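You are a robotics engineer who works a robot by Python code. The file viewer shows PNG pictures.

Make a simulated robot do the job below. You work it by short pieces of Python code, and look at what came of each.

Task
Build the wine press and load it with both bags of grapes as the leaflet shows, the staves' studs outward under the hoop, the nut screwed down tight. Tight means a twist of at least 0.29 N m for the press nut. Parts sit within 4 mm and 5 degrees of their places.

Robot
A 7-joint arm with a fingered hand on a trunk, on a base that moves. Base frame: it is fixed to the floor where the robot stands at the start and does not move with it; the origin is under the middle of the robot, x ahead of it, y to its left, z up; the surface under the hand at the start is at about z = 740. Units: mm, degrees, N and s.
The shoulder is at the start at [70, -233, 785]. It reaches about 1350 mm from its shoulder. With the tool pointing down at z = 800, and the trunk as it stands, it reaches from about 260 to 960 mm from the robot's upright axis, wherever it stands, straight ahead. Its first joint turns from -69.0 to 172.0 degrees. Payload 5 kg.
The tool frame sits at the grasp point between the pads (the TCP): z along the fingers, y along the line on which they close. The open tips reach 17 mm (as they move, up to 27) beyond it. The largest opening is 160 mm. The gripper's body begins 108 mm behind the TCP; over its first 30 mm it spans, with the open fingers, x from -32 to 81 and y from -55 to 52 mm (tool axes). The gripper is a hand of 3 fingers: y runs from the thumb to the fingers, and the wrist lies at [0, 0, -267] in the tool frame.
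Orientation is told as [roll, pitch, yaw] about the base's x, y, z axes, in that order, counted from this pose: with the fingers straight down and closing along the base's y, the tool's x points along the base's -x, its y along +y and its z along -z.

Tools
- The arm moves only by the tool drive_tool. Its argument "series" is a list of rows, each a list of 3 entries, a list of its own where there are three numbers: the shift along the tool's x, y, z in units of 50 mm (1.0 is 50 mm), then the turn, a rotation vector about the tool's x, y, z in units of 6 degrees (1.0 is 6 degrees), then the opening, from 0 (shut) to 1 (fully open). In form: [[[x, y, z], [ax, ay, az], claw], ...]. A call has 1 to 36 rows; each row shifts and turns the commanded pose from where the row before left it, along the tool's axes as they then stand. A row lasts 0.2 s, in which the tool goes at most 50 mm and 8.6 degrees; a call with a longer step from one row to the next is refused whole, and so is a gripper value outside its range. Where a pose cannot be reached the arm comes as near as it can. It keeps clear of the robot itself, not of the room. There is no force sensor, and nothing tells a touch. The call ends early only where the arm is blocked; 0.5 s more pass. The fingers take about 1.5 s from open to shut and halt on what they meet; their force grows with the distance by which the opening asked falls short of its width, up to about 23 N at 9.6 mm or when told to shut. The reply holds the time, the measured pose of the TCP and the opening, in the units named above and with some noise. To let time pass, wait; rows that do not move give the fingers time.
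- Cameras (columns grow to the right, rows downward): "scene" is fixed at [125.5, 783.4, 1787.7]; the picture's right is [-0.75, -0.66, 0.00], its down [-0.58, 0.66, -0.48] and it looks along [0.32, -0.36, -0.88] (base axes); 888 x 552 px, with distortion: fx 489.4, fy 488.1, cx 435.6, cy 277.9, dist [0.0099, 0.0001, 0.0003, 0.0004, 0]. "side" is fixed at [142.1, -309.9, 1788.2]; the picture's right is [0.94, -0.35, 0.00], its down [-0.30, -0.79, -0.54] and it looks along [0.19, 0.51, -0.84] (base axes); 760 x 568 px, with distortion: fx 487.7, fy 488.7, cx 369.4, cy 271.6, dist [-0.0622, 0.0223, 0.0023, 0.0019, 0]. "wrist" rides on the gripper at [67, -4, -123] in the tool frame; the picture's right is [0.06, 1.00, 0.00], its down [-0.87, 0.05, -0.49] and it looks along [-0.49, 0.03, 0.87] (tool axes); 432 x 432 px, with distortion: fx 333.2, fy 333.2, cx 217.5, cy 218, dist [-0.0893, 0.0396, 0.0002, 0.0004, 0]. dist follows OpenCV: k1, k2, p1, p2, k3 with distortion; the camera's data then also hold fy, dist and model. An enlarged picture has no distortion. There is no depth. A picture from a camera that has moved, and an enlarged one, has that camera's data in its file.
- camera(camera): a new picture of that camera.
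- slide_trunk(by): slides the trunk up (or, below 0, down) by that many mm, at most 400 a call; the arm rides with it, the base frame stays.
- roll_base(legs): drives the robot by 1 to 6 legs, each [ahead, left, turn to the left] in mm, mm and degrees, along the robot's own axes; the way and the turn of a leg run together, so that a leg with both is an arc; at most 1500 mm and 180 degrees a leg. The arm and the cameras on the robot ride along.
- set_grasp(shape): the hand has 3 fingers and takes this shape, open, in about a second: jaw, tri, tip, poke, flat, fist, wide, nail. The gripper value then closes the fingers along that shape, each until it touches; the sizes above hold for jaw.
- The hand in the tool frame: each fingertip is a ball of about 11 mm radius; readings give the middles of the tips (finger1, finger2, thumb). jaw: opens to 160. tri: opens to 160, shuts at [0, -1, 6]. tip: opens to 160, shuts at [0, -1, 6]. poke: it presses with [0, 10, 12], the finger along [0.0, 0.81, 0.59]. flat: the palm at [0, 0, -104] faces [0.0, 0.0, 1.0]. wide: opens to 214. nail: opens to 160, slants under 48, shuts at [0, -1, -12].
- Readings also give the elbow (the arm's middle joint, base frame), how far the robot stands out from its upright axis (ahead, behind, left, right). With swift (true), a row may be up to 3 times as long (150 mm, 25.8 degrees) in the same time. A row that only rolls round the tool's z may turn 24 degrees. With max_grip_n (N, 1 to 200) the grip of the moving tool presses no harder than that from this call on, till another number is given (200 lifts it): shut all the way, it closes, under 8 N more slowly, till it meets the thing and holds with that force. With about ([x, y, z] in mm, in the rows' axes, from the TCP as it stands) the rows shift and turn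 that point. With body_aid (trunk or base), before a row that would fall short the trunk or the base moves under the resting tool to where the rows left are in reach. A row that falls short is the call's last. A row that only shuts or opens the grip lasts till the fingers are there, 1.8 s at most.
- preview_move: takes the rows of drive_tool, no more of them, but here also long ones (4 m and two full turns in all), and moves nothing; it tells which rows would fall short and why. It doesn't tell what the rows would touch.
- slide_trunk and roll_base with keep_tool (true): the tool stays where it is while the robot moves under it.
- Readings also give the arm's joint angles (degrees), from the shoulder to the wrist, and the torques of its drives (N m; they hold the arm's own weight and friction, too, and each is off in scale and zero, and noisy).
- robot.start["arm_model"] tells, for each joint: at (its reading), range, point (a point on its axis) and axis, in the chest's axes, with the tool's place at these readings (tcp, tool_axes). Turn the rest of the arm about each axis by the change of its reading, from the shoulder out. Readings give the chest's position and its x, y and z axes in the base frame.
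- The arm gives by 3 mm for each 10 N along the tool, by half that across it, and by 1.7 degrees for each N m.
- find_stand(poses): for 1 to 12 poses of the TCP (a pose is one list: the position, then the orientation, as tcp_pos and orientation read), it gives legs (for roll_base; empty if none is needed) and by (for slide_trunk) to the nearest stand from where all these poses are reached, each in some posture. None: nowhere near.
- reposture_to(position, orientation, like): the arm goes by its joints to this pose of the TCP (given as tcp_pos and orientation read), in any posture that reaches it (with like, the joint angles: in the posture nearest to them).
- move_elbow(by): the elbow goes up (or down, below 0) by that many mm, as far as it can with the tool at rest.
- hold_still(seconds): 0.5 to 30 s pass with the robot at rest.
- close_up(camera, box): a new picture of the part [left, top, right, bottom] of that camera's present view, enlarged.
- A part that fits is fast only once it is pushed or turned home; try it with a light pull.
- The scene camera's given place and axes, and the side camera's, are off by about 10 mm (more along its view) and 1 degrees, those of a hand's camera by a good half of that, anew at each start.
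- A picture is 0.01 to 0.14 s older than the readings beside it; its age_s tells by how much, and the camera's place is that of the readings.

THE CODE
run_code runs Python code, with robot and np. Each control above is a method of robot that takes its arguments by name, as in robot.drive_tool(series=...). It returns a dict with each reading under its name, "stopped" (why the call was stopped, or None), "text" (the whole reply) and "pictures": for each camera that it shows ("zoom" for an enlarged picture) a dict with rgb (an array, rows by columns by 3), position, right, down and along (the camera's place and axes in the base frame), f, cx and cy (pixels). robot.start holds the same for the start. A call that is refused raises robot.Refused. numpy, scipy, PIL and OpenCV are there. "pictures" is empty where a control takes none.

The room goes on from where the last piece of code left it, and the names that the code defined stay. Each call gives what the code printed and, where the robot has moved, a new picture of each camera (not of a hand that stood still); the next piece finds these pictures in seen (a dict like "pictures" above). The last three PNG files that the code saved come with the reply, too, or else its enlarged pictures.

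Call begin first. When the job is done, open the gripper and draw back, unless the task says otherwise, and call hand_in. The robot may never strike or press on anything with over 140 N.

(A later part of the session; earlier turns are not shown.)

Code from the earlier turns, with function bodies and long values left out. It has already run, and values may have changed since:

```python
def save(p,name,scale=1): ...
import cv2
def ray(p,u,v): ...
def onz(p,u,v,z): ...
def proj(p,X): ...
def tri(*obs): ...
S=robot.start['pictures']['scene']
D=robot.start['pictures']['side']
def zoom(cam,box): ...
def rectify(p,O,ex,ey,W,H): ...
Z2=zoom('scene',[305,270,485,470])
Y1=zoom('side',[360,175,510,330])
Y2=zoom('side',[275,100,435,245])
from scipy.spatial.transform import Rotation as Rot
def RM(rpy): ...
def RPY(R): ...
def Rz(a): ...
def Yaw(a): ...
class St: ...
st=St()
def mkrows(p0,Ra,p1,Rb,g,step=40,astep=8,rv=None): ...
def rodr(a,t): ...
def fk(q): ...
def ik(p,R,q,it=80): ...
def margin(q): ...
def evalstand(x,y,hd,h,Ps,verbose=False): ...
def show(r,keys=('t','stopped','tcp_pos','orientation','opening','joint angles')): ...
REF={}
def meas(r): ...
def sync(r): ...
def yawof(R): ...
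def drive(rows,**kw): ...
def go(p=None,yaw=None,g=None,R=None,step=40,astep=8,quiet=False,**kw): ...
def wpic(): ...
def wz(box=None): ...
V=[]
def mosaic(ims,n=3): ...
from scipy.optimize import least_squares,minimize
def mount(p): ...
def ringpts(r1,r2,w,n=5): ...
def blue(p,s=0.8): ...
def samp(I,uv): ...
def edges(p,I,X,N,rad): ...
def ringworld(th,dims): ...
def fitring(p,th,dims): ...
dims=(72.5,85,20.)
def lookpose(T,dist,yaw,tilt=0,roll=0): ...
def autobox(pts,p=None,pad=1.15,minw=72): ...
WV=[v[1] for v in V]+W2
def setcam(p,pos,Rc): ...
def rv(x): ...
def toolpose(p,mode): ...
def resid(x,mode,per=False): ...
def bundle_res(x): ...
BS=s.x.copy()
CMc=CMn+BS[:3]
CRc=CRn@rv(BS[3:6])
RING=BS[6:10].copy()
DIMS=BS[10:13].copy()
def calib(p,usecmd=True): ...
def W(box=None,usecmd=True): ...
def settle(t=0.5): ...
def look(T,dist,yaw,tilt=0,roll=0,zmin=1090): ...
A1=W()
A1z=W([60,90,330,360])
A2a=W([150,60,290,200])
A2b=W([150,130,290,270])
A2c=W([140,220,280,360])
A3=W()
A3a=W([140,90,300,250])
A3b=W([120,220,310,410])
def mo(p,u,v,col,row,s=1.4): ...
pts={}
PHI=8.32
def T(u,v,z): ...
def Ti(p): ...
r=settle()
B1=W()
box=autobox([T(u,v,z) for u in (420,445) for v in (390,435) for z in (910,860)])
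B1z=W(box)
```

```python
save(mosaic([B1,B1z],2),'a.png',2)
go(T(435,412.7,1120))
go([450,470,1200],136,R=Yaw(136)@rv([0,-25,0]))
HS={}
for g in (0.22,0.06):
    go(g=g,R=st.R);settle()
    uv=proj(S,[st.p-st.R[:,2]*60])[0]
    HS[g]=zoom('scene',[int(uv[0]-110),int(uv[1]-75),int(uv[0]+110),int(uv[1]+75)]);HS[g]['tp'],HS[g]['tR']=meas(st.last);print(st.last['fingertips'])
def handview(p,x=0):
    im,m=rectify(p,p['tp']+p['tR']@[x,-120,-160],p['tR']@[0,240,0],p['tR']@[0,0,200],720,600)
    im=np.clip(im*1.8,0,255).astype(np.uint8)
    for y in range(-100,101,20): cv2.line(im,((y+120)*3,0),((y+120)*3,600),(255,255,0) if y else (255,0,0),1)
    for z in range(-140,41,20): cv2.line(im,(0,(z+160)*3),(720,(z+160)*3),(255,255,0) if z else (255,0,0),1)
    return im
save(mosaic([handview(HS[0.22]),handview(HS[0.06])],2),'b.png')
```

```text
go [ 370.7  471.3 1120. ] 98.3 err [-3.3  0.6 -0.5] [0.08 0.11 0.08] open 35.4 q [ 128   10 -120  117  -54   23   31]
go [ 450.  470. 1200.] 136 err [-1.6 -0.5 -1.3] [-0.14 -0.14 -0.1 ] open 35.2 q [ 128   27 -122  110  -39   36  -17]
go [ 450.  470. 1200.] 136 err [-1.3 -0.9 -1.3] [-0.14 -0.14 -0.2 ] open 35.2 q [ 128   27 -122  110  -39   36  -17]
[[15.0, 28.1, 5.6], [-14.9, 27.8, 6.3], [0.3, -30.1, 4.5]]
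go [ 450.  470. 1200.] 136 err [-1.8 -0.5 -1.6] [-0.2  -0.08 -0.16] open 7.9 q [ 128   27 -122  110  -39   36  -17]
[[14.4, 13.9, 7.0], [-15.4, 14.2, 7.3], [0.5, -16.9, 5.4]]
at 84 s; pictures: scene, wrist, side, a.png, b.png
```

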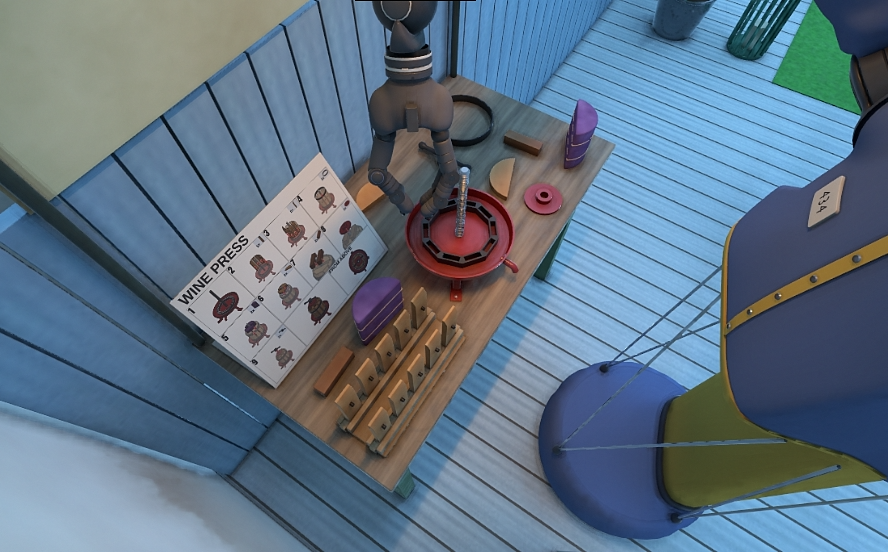

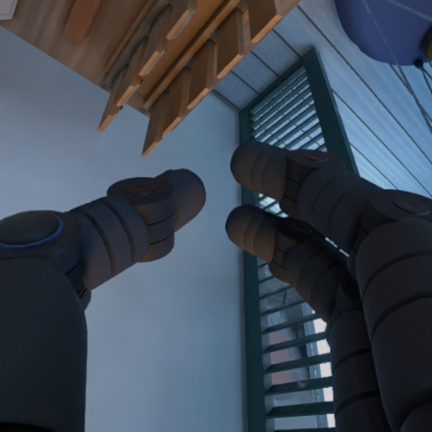

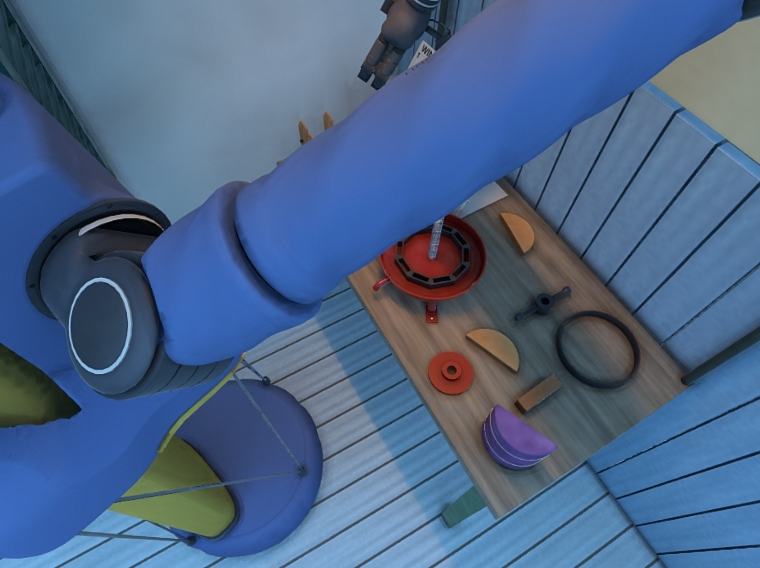

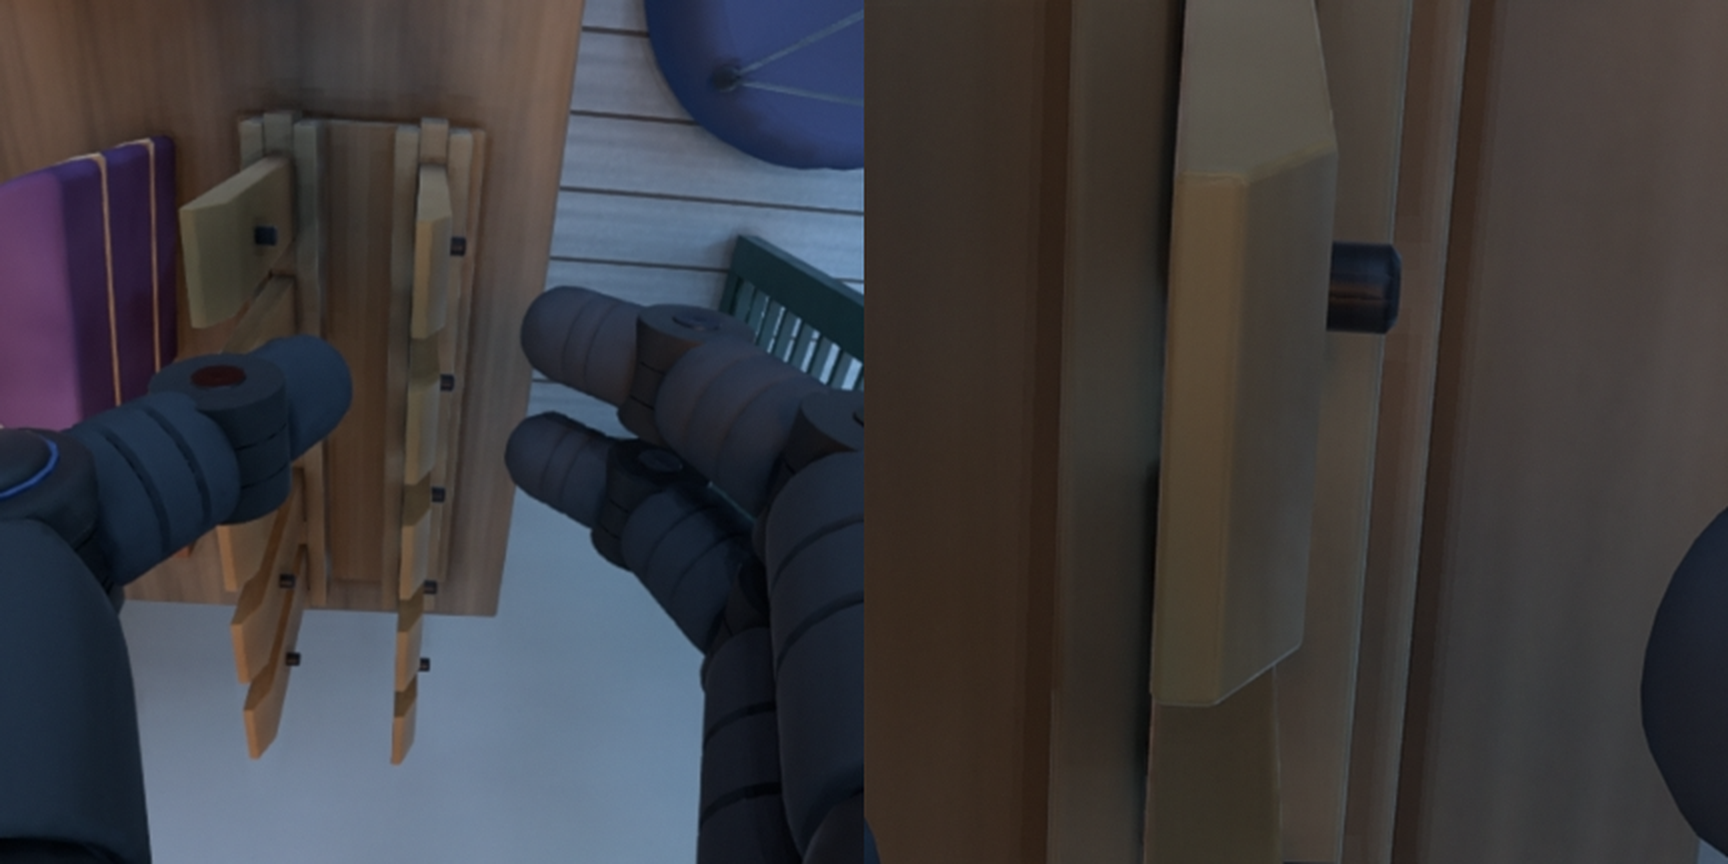

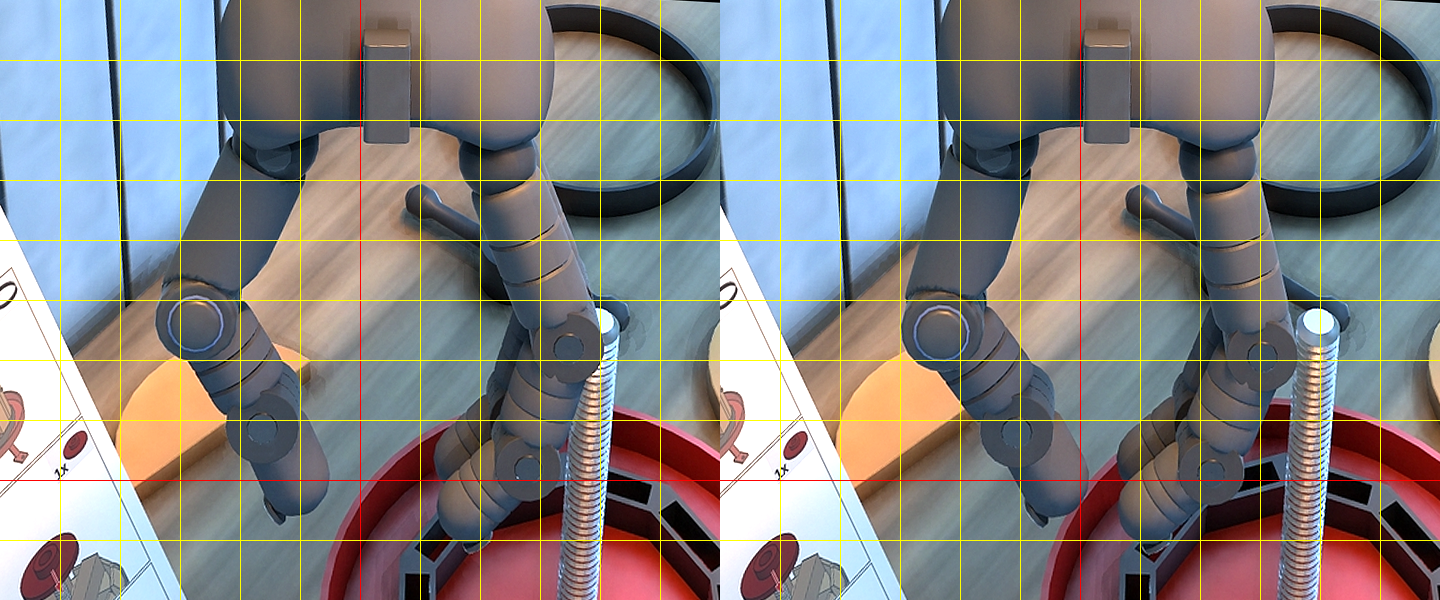

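```python
def refined(i):
    p=WV[i];d=BS[13+6*i:19+6*i];tp=p['mp']+d[:3];tR=rv(d[3:])@p['mR'];return setcam(p,tp+tR@CMc,tR@CRc)
def refinedfull(i):
    q=refined(i);return setcam(V[i][0],q['position'],np.array([q['right'],q['down'],q['along']]).T)
obs=[(refined(7),674-432,249),(refined(8),1085-864,242),(refined(15),661-432,1121-864),(refinedfull(5),213.5,323.5),(refinedfull(4),641-432,751-432),(refinedfull(3),201,753-432)]
SP=tri(*obs);print(SP)
q=refined(15);print('dia',np.linalg.norm(onz(q,622-432,1118-864,SP[0][2]-4)-onz(q,699-432,1118-864,SP[0][2]-4)))
for u,v,z in [(1177,174,910),(1152,703,910),(1249,174,910),(1222,703,910),(1338,150,895),(1302,645,895),(1400,290,860),(1330,290,860)]:
    print(Ti(onz(*mo(B1z,u,v,1,0,2),z)))
# ring depth from the fixed view: top and foot of the near outer corner
p=REF['Spress'];a=onz(p,457,449,848.9);o,d=ray(p,457,477);t=((a-o)[:2]@d[:2])/(d[:2]@d[:2]);print('depth',a[2]-(o+t*d)[2])
print('tray rim',[np.linalg.norm((onz(p,u,v,853)-[510.45,259.69,0])[:2]) for u,v in [(117,250),(769,280),(440,535)]])
```

```text
(array([ 519.5 ,  259.81, 1037.87]), [0.6, 0.3, 0.2, 0.6, 0.1, 0.0])
dia 19.792291442335546
[441.44 392.39 910.  ]
[441.43 431.64 910.  ]
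[436.44 392.08 910.  ]
[436.1  431.33 910.  ]
[429.65 393.11 895.  ]
[429.62 431.9  895.  ]
[421.65 411.69 860.  ]
[427.77 412.06 860.  ]
depth 20.718835685063368
tray rim [np.float64(126.14408569766087), np.float64(126.8142002715905), np.float64(131.06859820813148)]
at 84 s; pictures: none, as the robot has not moved
```

```python
GT=rv([-3,0,0])
YG=270+PHI
def goR(p=None,**kw): return go(p,R=st.R,**kw)
def rel(d,**kw): return go(st.p+np.array(d,float),R=st.R,**kw)
go(T(436.5,412.3,1100),YG,R=Yaw(YG)@GT,g=0.2)
goR(T(436.5,412.3,940));settle()
def overlay(p,segs,col=(0,255,0),s=2,gain=1.3):
    im=cv2.resize(np.clip(p['rgb']*gain,0,255).astype(np.uint8),None,fx=s,fy=s,interpolation=cv2.INTER_CUBIC)
    for seg in segs:
        uv=(proj(p,seg)+.5)*s-.5
        cv2.polylines(im,[np.round(uv*16).astype(np.int32)],False,col,1,cv2.LINE_AA,4)
    return im
def stavetop(ui,vc,z=910): return [T(ui,vc-19.6,z),T(ui,vc+19.6,z),T(ui-5,vc+19.6,z),T(ui-5,vc-19.6,z),T(ui,vc-19.6,z)]
B2=W();B2z=W(autobox(stavetop(441,412.3),pad=1.6))
save(mosaic([overlay(B2,[stavetop(441,412.3+60*k) for k in range(5)]),overlay(B2z,[stavetop(441,412.3)])],2),'a.png')
```

```text
go [ 372.25  471.12 1100.  ] 278.3 err [-1.25 -0.62  0.  ] [-0.   -0.   -0.12] open 29.0 q [ 135    3 -131  119  -40   22 -144]
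go [372.25 471.12 940.  ] 278.3 err [-0.45  0.68 -1.4 ] [-0.   -0.   -0.42] open 29.1 q [ 122   -2 -137  116  -37    8 -144]
at 90 s; pictures: scene, wrist, side, a.png
```

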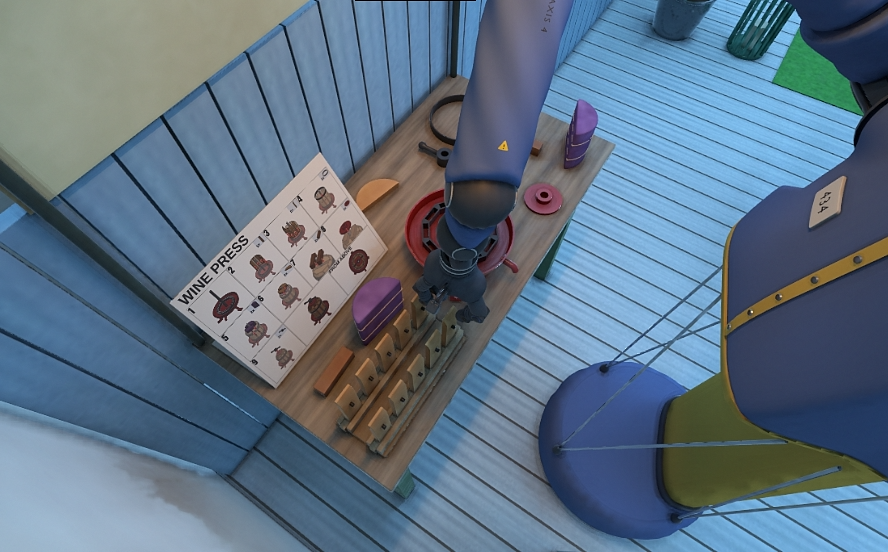

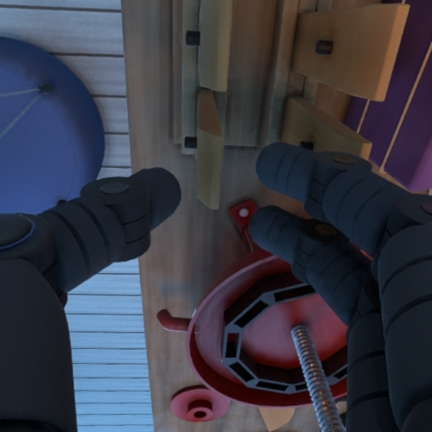

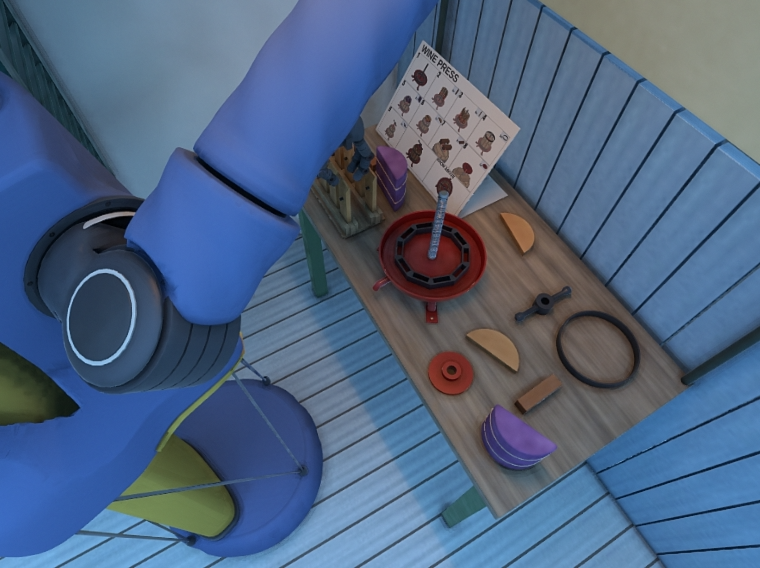

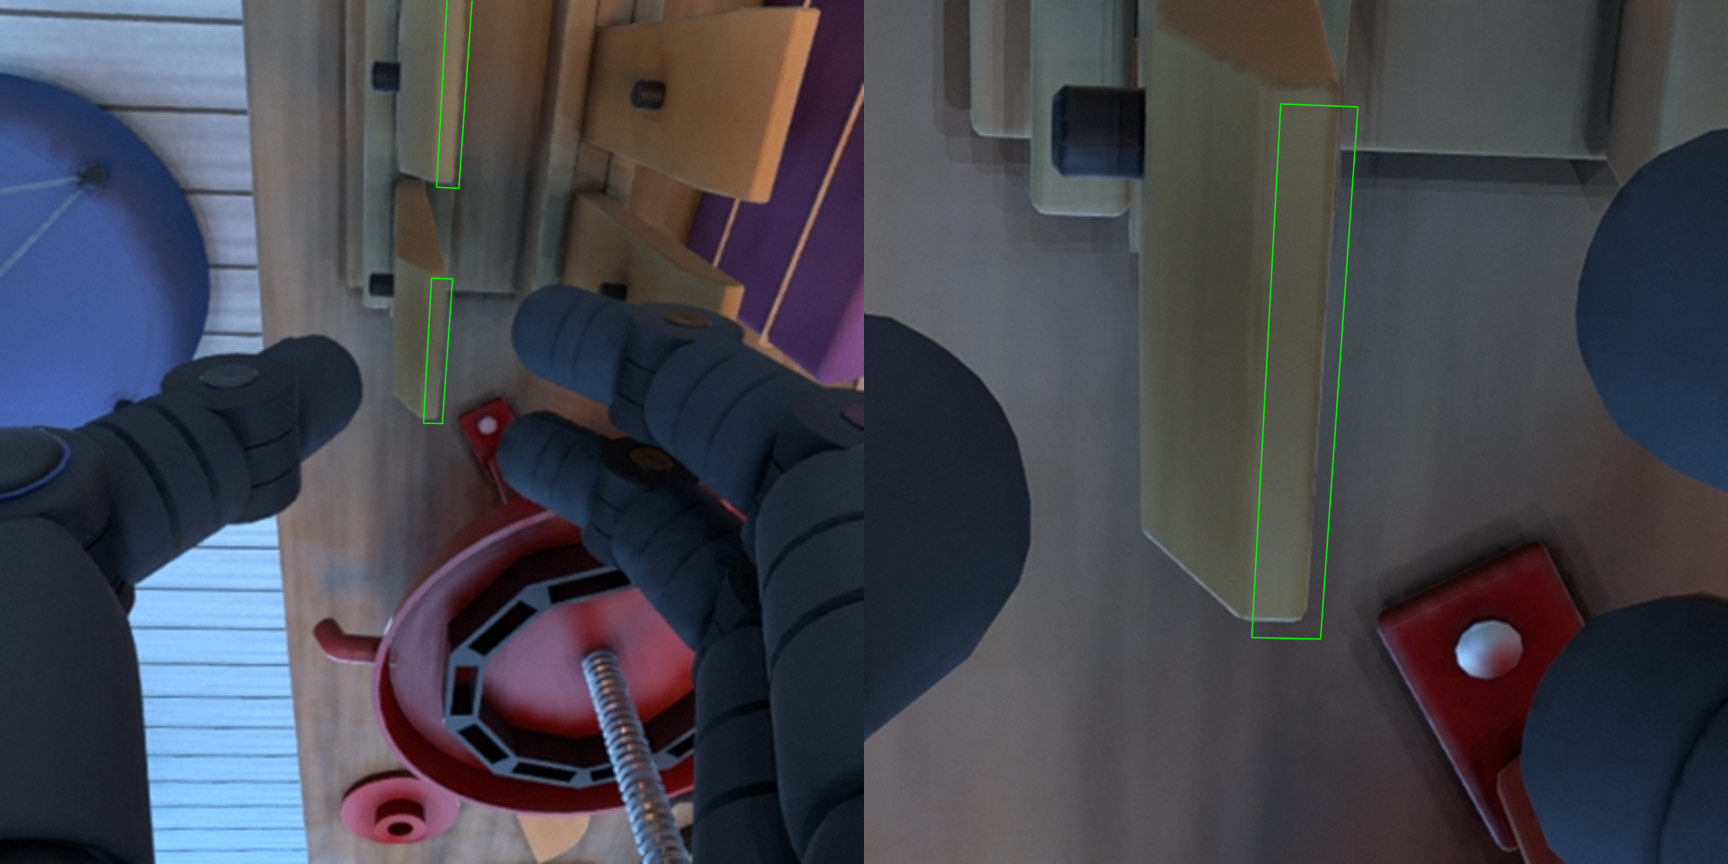

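```python
def tipcircles(p,tips,r=11):
    segs=[]
    for t in tips:
        c=p['tp']+p['tR']@np.array(t);d=c-p['position'];d/=np.linalg.norm(d);a=np.cross(d,[1,0,0.]);a/=np.linalg.norm(a);b=np.cross(d,a)
        segs.append([c+r*(np.cos(x)*a+np.sin(x)*b) for x in np.linspace(0,2*np.pi,40)])
    return segs
Bz=W([130,120,310,300]);im1=overlay(Bz,tipcircles(Bz,st.last['fingertips']),gain=2)
goR(T(436.0,412.8,891),step=20);settle()
B3=W()
r=goR(g=0.0,max_grip_n=15);r=settle();print(r['text'])
B4=W()
save(mosaic([im1,overlay(B4,tipcircles(B4,st.last['fingertips']))],2),'a.png')
```

```text
go [371.68 471.55 891.  ] 278.3 err [0.42 0.65 0.1 ] [-0.   -0.   -0.42] open 29.1 q [ 114    1 -134  114  -44    4 -147]
go [371.68 471.55 891.  ] 278.3 err [-0.28  0.85  2.1 ] [-0.   -0.   -0.42] open 7.3 q [ 114    1 -134  114  -44    4 -147]
t: 94.1
tcp_pos: [371.5, 472.4, 893.1]
orientation: [3.0, 0.0, -82.1]
opening: 6.7
shape: jaw
fingertips: [[15.0, 14.1, 6.4], [-15.5, 13.6, 6.1], [0.3, -15.0, 5.6]]
joint angles: [113.7, 0.8, -134.0, 114.3, -43.5, 3.5, -146.7]
joint torques: [44.96, 7.57, 13.41, 2.22, 0.09, 0.16, 0.22]
elbow: [477.4, 205.7, 1565.1]
trunk travel left (down, up): [-753.0, 187.0]
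robot x, y, heading: [-154.0, 146.6, 25.2]
stands out: [683.0, 280.0, 280.0, 321.0]
chest position: [-146.0, 149.1, 1362.7]
chest axes: [[0.9062, 0.4229, -0.0047], [-0.4229, 0.9062, 0.0015], [0.0049, 0.0007, 1.0]]
at 94 s; pictures: scene, wrist, side, a.png
```

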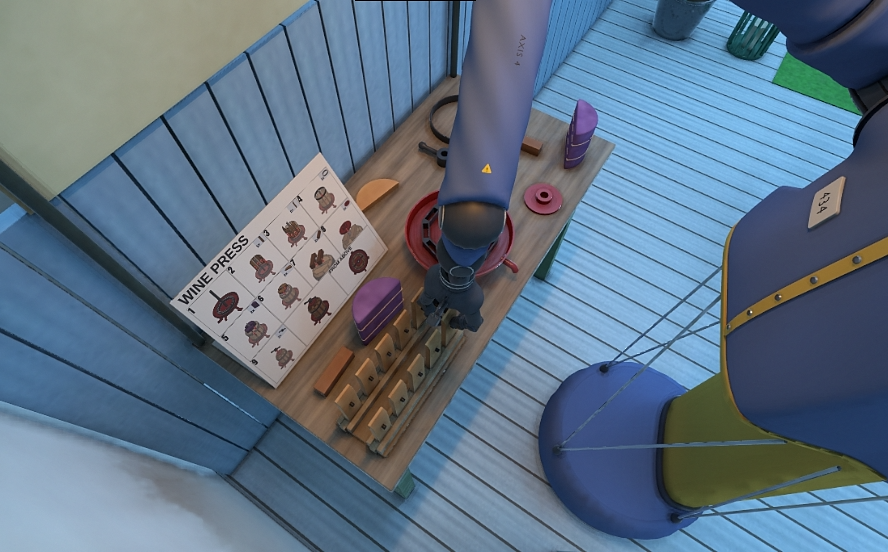

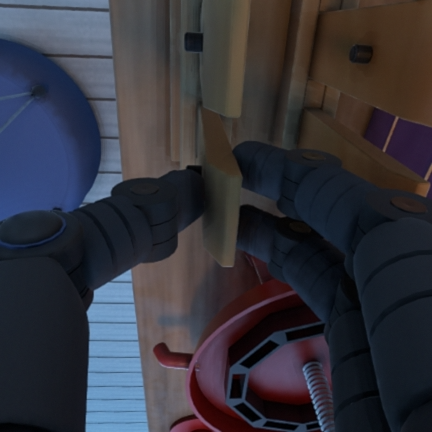

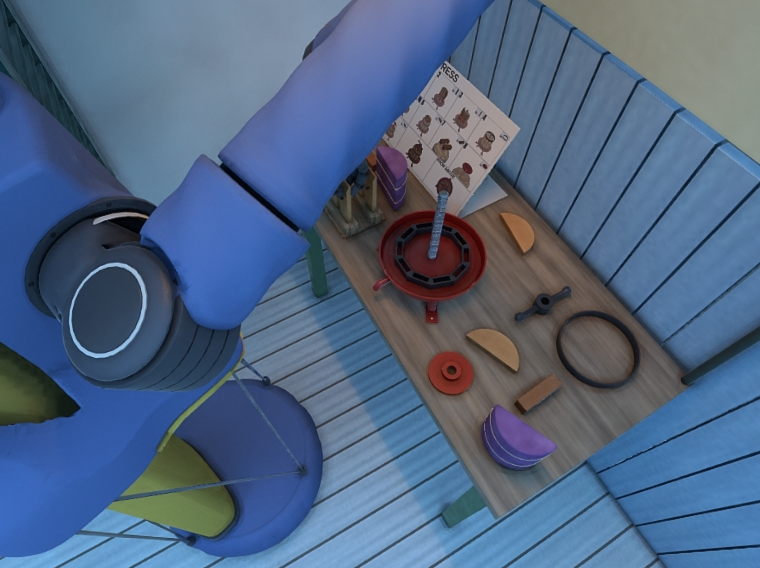

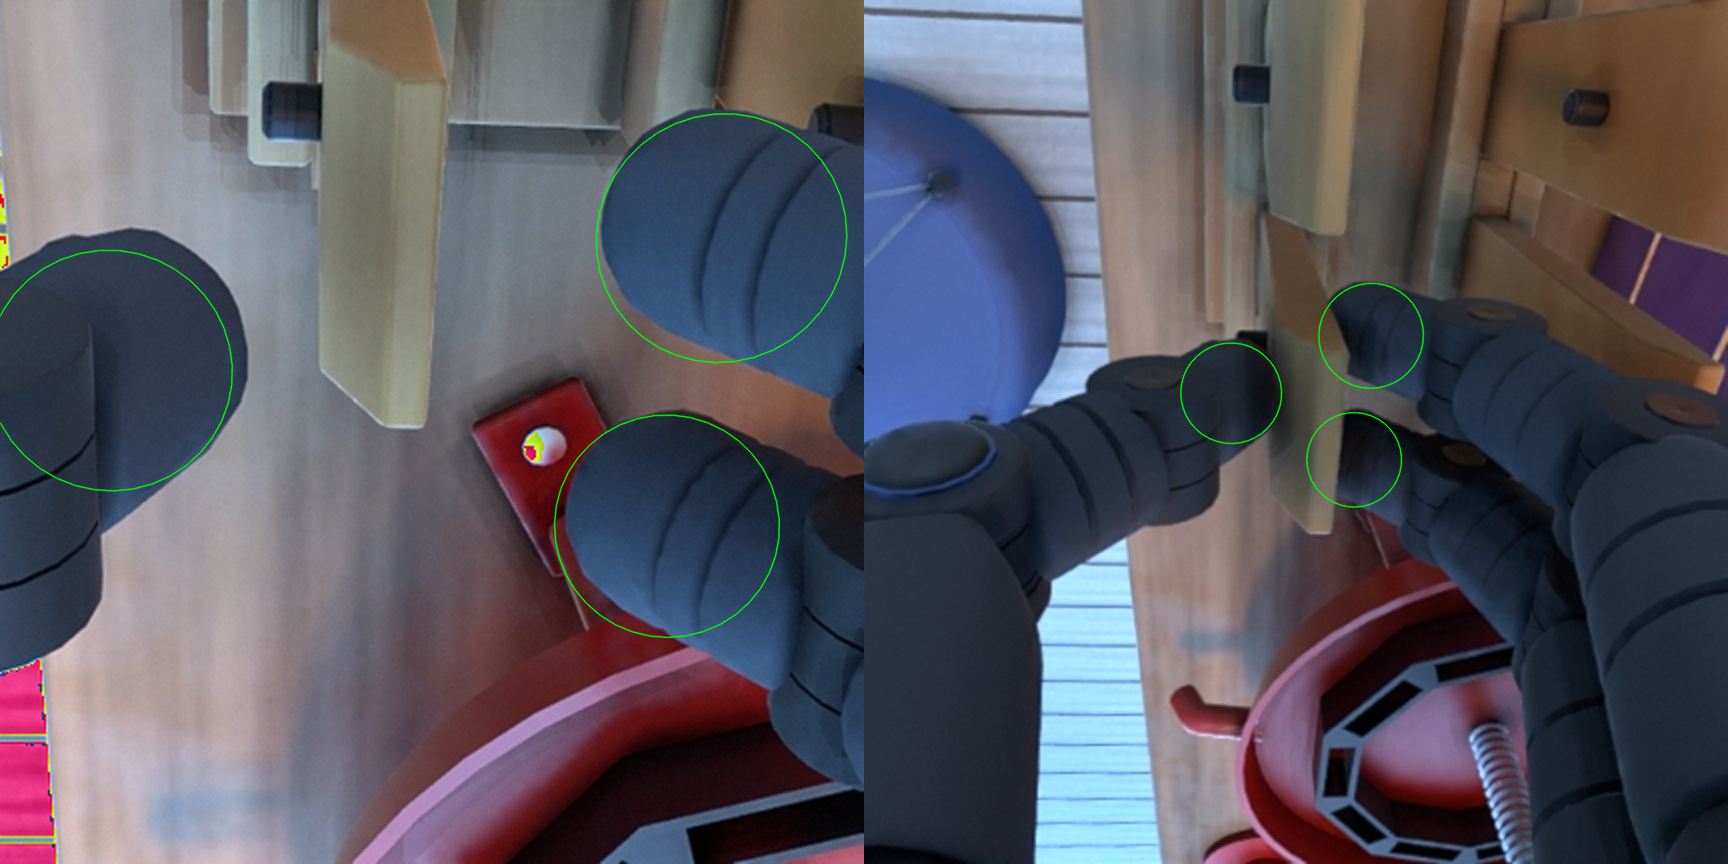

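```python
rel([0,0,40],step=8)
rel([0,0,205],step=35);settle();print(st.last['fingertips'],st.last['opening'])
H1=W();H1z=W([170,85,250,165])
uv=proj(S,[st.p-[0,0,80]])[0];H1s=zoom('scene',[int(uv[0]-74),int(uv[1]-46),int(uv[0]+74),int(uv[1]+46)])
uv=proj(D,[st.p-[0,0,80]])[0];H1d=zoom('side',[int(uv[0]-64),int(uv[1]-48),int(uv[0]+64),int(uv[1]+48)])
save(mosaic([overlay(H1,[]),overlay(H1z,[])],2),'a.png');save(mosaic([H1s,H1d],2),'b.png')
```

```text
go [371.68 471.55 931.  ] 278.3 err [-0.88 -0.65  1.5 ] [-0.   -0.   -0.42] open 6.7 q [ 117    2 -132  116  -45    6 -146]
go [ 371.68  471.55 1136.  ] 278.3 err [ 1.42 -0.45  0.3 ] [ 0.1   0.01 -0.32] open 6.7 q [ 133    8 -124  118  -49   24 -146]
[[15.0, 14.1, 6.4], [-15.5, 13.6, 6.1], [0.3, -15.0, 5.6]] 6.7
at 98 s; pictures: scene, wrist, side, a.png, b.png
```

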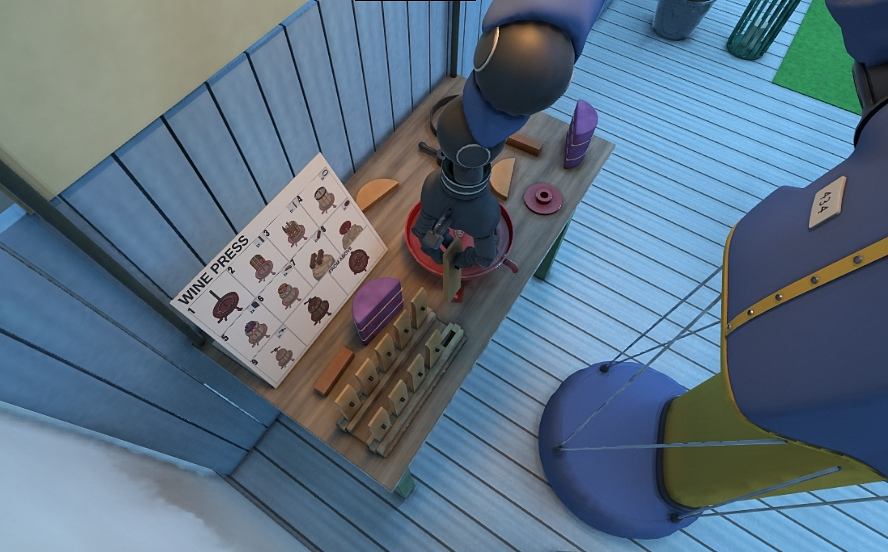

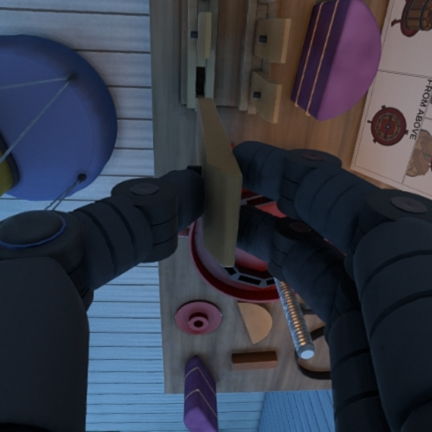

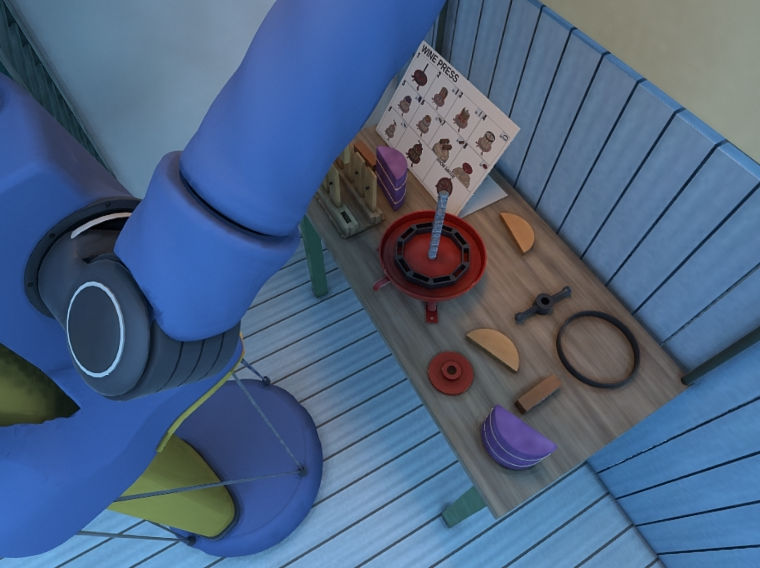

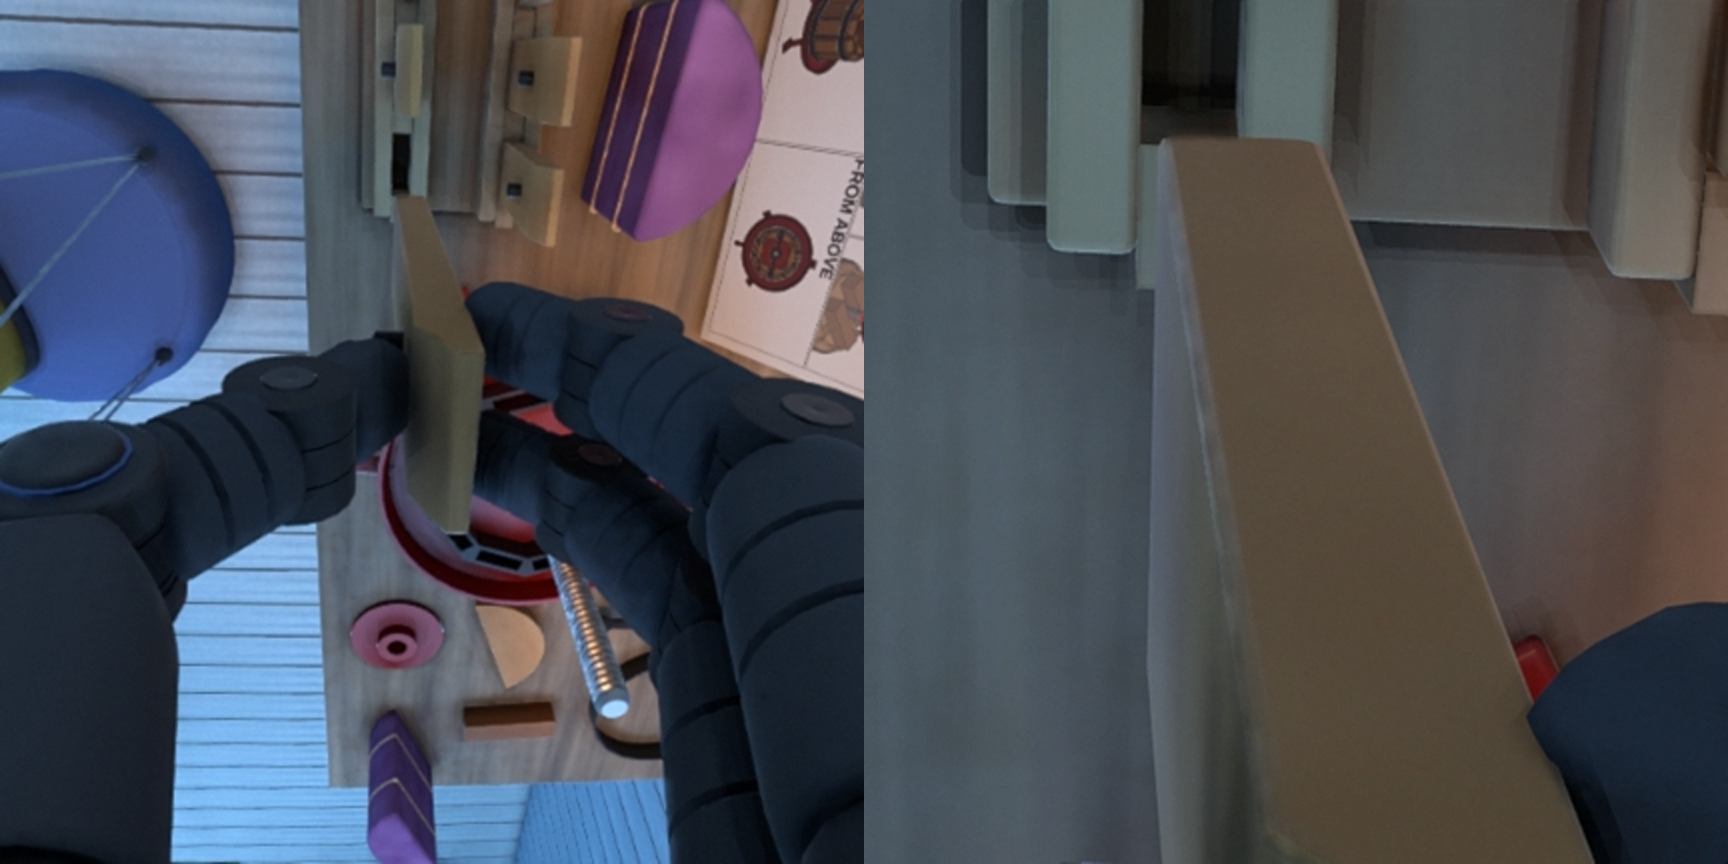

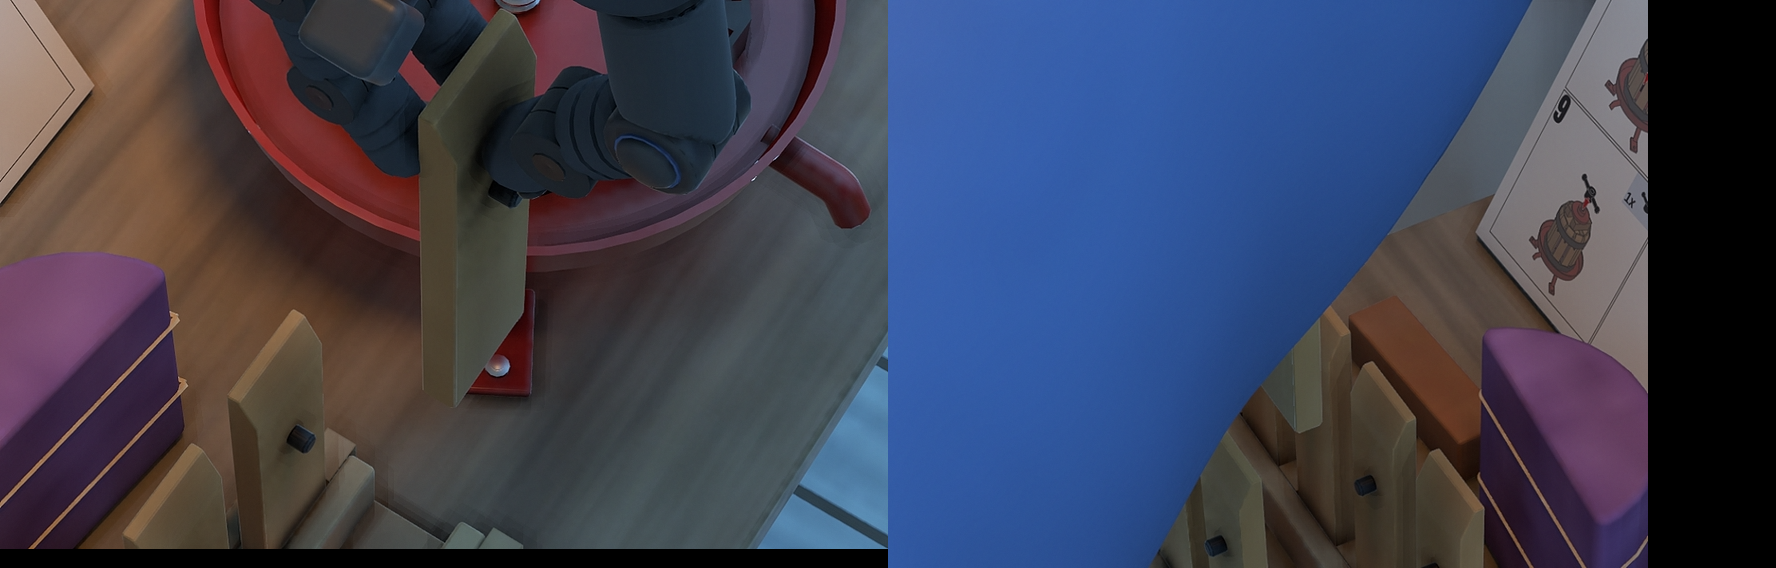

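```python
def camadj(p,x):
    Rc=np.array([p['right'],p['down'],p['along']]).T;return setcam(p,p['position']+x[:3],rv(x[3:])@Rc)
Xr,Nr=ringworld(RING,DIMS)
def calfixed(pring,init,pts):
    t,e=fitring(pring,np.array(init),dims)
    def f(x):
        out=[((proj(camadj(pring,x),Xr)-e[0])*e[1]).sum(1)[e[2]]*.4,x[:3]/10,x[3:]]
        for p,u,v,X in pts: out.append((proj(camadj(p,x),X)[0]-[u,v])*1200/p['f'])
        return np.concatenate(out)
    s=least_squares(f,np.zeros(6),loss='soft_l1');print(s.x,s.fun[-2*len(pts):]);return s.x
XS=calfixed(REF['Spress'],[510.5,259.7,849,7.8],[(REF['Ssp'],468,116,SP[0]),(Z2,315,313,T(515.2,633.3,910)),(Z2,278,361,T(515.2,672.5,910)),(Z2,406,375,T(440.5,633.3,910)),(Z2,370,425,T(440.5,672.5,910)),(Z2,517,46,T(515.2,393.1,910)),(Z2,604,97,T(440.5,393.1,910)),(S,392,489,[253.7,774.4,739.5])])
XD=calfixed(REF['Dpress'],[517,257.8,844,8.3],[(Y1,410,66,SP[0]),(REF['Drack'],250,38,T(515.2,672.5,910)),(REF['Drack'],102,92,T(440.5,672.5,910)),(REF['Drack2'],549,165,T(515.2,393.1,910)),(REF['Drack2'],388,230,T(440.5,393.1,910)),(Y2,76,245,[253.7,774.4,739.5])])
def SC(p): return camadj(p,XS)
def DC(p): return camadj(p,XD)
def szoom(X,w=148):
    uv=proj(SC(S),[X])[0];h=w*552/888;return SC(zoom('scene',[int(uv[0]-w/2),int(uv[1]-h/2),int(uv[0]+w/2),int(uv[1]+h/2)]))
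def dzoom(X,w=128):
    uv=proj(DC(D),[X])[0];h=w*568/760;return DC(zoom('side',[int(uv[0]-w/2),int(uv[1]-h/2),int(uv[0]+w/2),int(uv[1]+h/2)]))
a=tri((SC(H1s),420,120),(H1,484/2,351/2));b=tri((SC(H1s),423,389),(H1z,(1319-864)/2,139/2));c=tri((SC(H1s),456,406),(H1z,(1160-864)/2,139/2))
for x in (a,b,c): print(Ti(x[0]),x[1],H1['tR'].T@(x[0]-H1['tp']))
print(Ti(H1['tp']))
```

```text
[5.85 3.01 4.97 0.33 0.51 0.4 ] [ 1.24  0.73  0.29 -0.28  0.26  0.65 -0.38 -0.48 -0.59  0.65 -0.11 -0.2  -1.55 -0.71 -0.24  1.52]
[-1.32 -2.88  5.09 -0.31  0.19 -0.02] [ 0.45  0.71 -0.13  0.02  0.23 -0.28 -0.16 -2.03  0.17 -1.48  0.13  0.83]
[ 443.66  431.72 1153.87] [0.3, 0.3] [ 20.52   7.01 -17.17]
[440.12 430.94 998.6 ] [0.3, 0.3] [ 19.67  -4.4  137.71]
[428.75 430.36 998.71] [0.4, 0.4] [ 19.04 -15.74 137.03]
[ 437.44  411.24 1136.35]
at 98 s; pictures: none, as the robot has not moved
```

```python
SL,SW,STK=156.,39.3,11.6
def toolcam(p): return setcam(p,CMc,CRc)
def stavepts(o,Rs,P): return np.atleast_2d(P)@Rs.T+o
NIB=[SW/2,STK/2,0];NOB=[SW/2,-STK/2,0];NIT=[SW/2,STK/2,-SL];FIT=[-SW/2,STK/2,-SL]
def fitstave(obs,o0,R0_):
    def f(x):
        o=o0+x[:3];Rs=rv(x[3:])@R0_
        out=[(proj(toolcam(p),stavepts(o,Rs,P))[0]-[u,v])/sg for p,u,v,P,sg in obs]
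        return np.concatenate(out+[x[:3]/[10,10,0.8],x[3:]/[5,5,1.]])
    s=least_squares(f,np.zeros(6));return o0+s.x[:3],rv(s.x[3:])@R0_,s.fun
o,Rs,res=fitstave([(H1z,(1319-864)/2,139/2,NIB,1),(H1z,(1160-864)/2,139/2,NOB,1),(H1,484/2,351/2,NIT,.7),(H1,469/2,531/2,FIT,.7)],np.array([0,-10,137.]),rv([4.2,0,0]))
print(o,Rot.from_matrix(Rs).as_rotvec(degrees=True),res)
st.o,st.Rs=o,Rs
RCEN=np.array([519.5,260.0]);ZR=827.6
def slotpos(th,h=0,r=80.04): return np.array([RCEN[0]+r*np.cos(np.radians(th)),RCEN[1]+r*np.sin(np.radians(th)),ZR+h])
def tool_for(P,psi):
    R=Yaw(psi)@st.Rs.T;return P-R@st.o,R
def hover(th,psi,h,**kw):
    p,R=tool_for(slotpos(th,h),psi);return go(p,psi,R=R,**kw)
th=PHI+72;psi=th+90
hover(th,psi,175)
hover(th,psi,30,step=30);settle()
def ringsegs():
    segs=[]
    for k in range(10):
        R=Rz(PHI+36*k);segs.append([R@[r,w,0]+[*RCEN,ZR] for r,w in [(DIMS[0],-DIMS[2]),(DIMS[1],-DIMS[2]),(DIMS[1],DIMS[2]),(DIMS[0],DIMS[2]),(DIMS[0],-DIMS[2])]])
    return segs
H2=W();H2z=W([168,60,240,132])
save(mosaic([overlay(H2,ringsegs()),overlay(H2z,ringsegs())],2),'a.png')
save(szoom([530,320,960],200),'b.png')
```

```text
[ -0.06  -9.38 137.31] [ 4.09 -0.47 -1.23] [ 0.86  1.12 -0.88 -1.11 -0.11 -0.1   0.17  0.17 -0.01  0.06  0.38 -0.02 -0.08 -1.24]
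go [ 531.9   339.53 1140.22] 170.3 err [0.1  1.87 0.78] [-0.35 -0.13 -0.31] open 6.7 q [ 128   24 -126  111  -65   27  -62]
go [531.9  339.53 995.22] 170.3 err [ 0.2   0.77 -0.02] [-0.35 -0.13 -0.21] open 6.7 q [ 115   24 -127  111  -62   14  -62]
at 103 s; pictures: scene, wrist, side, a.png, b.png
```

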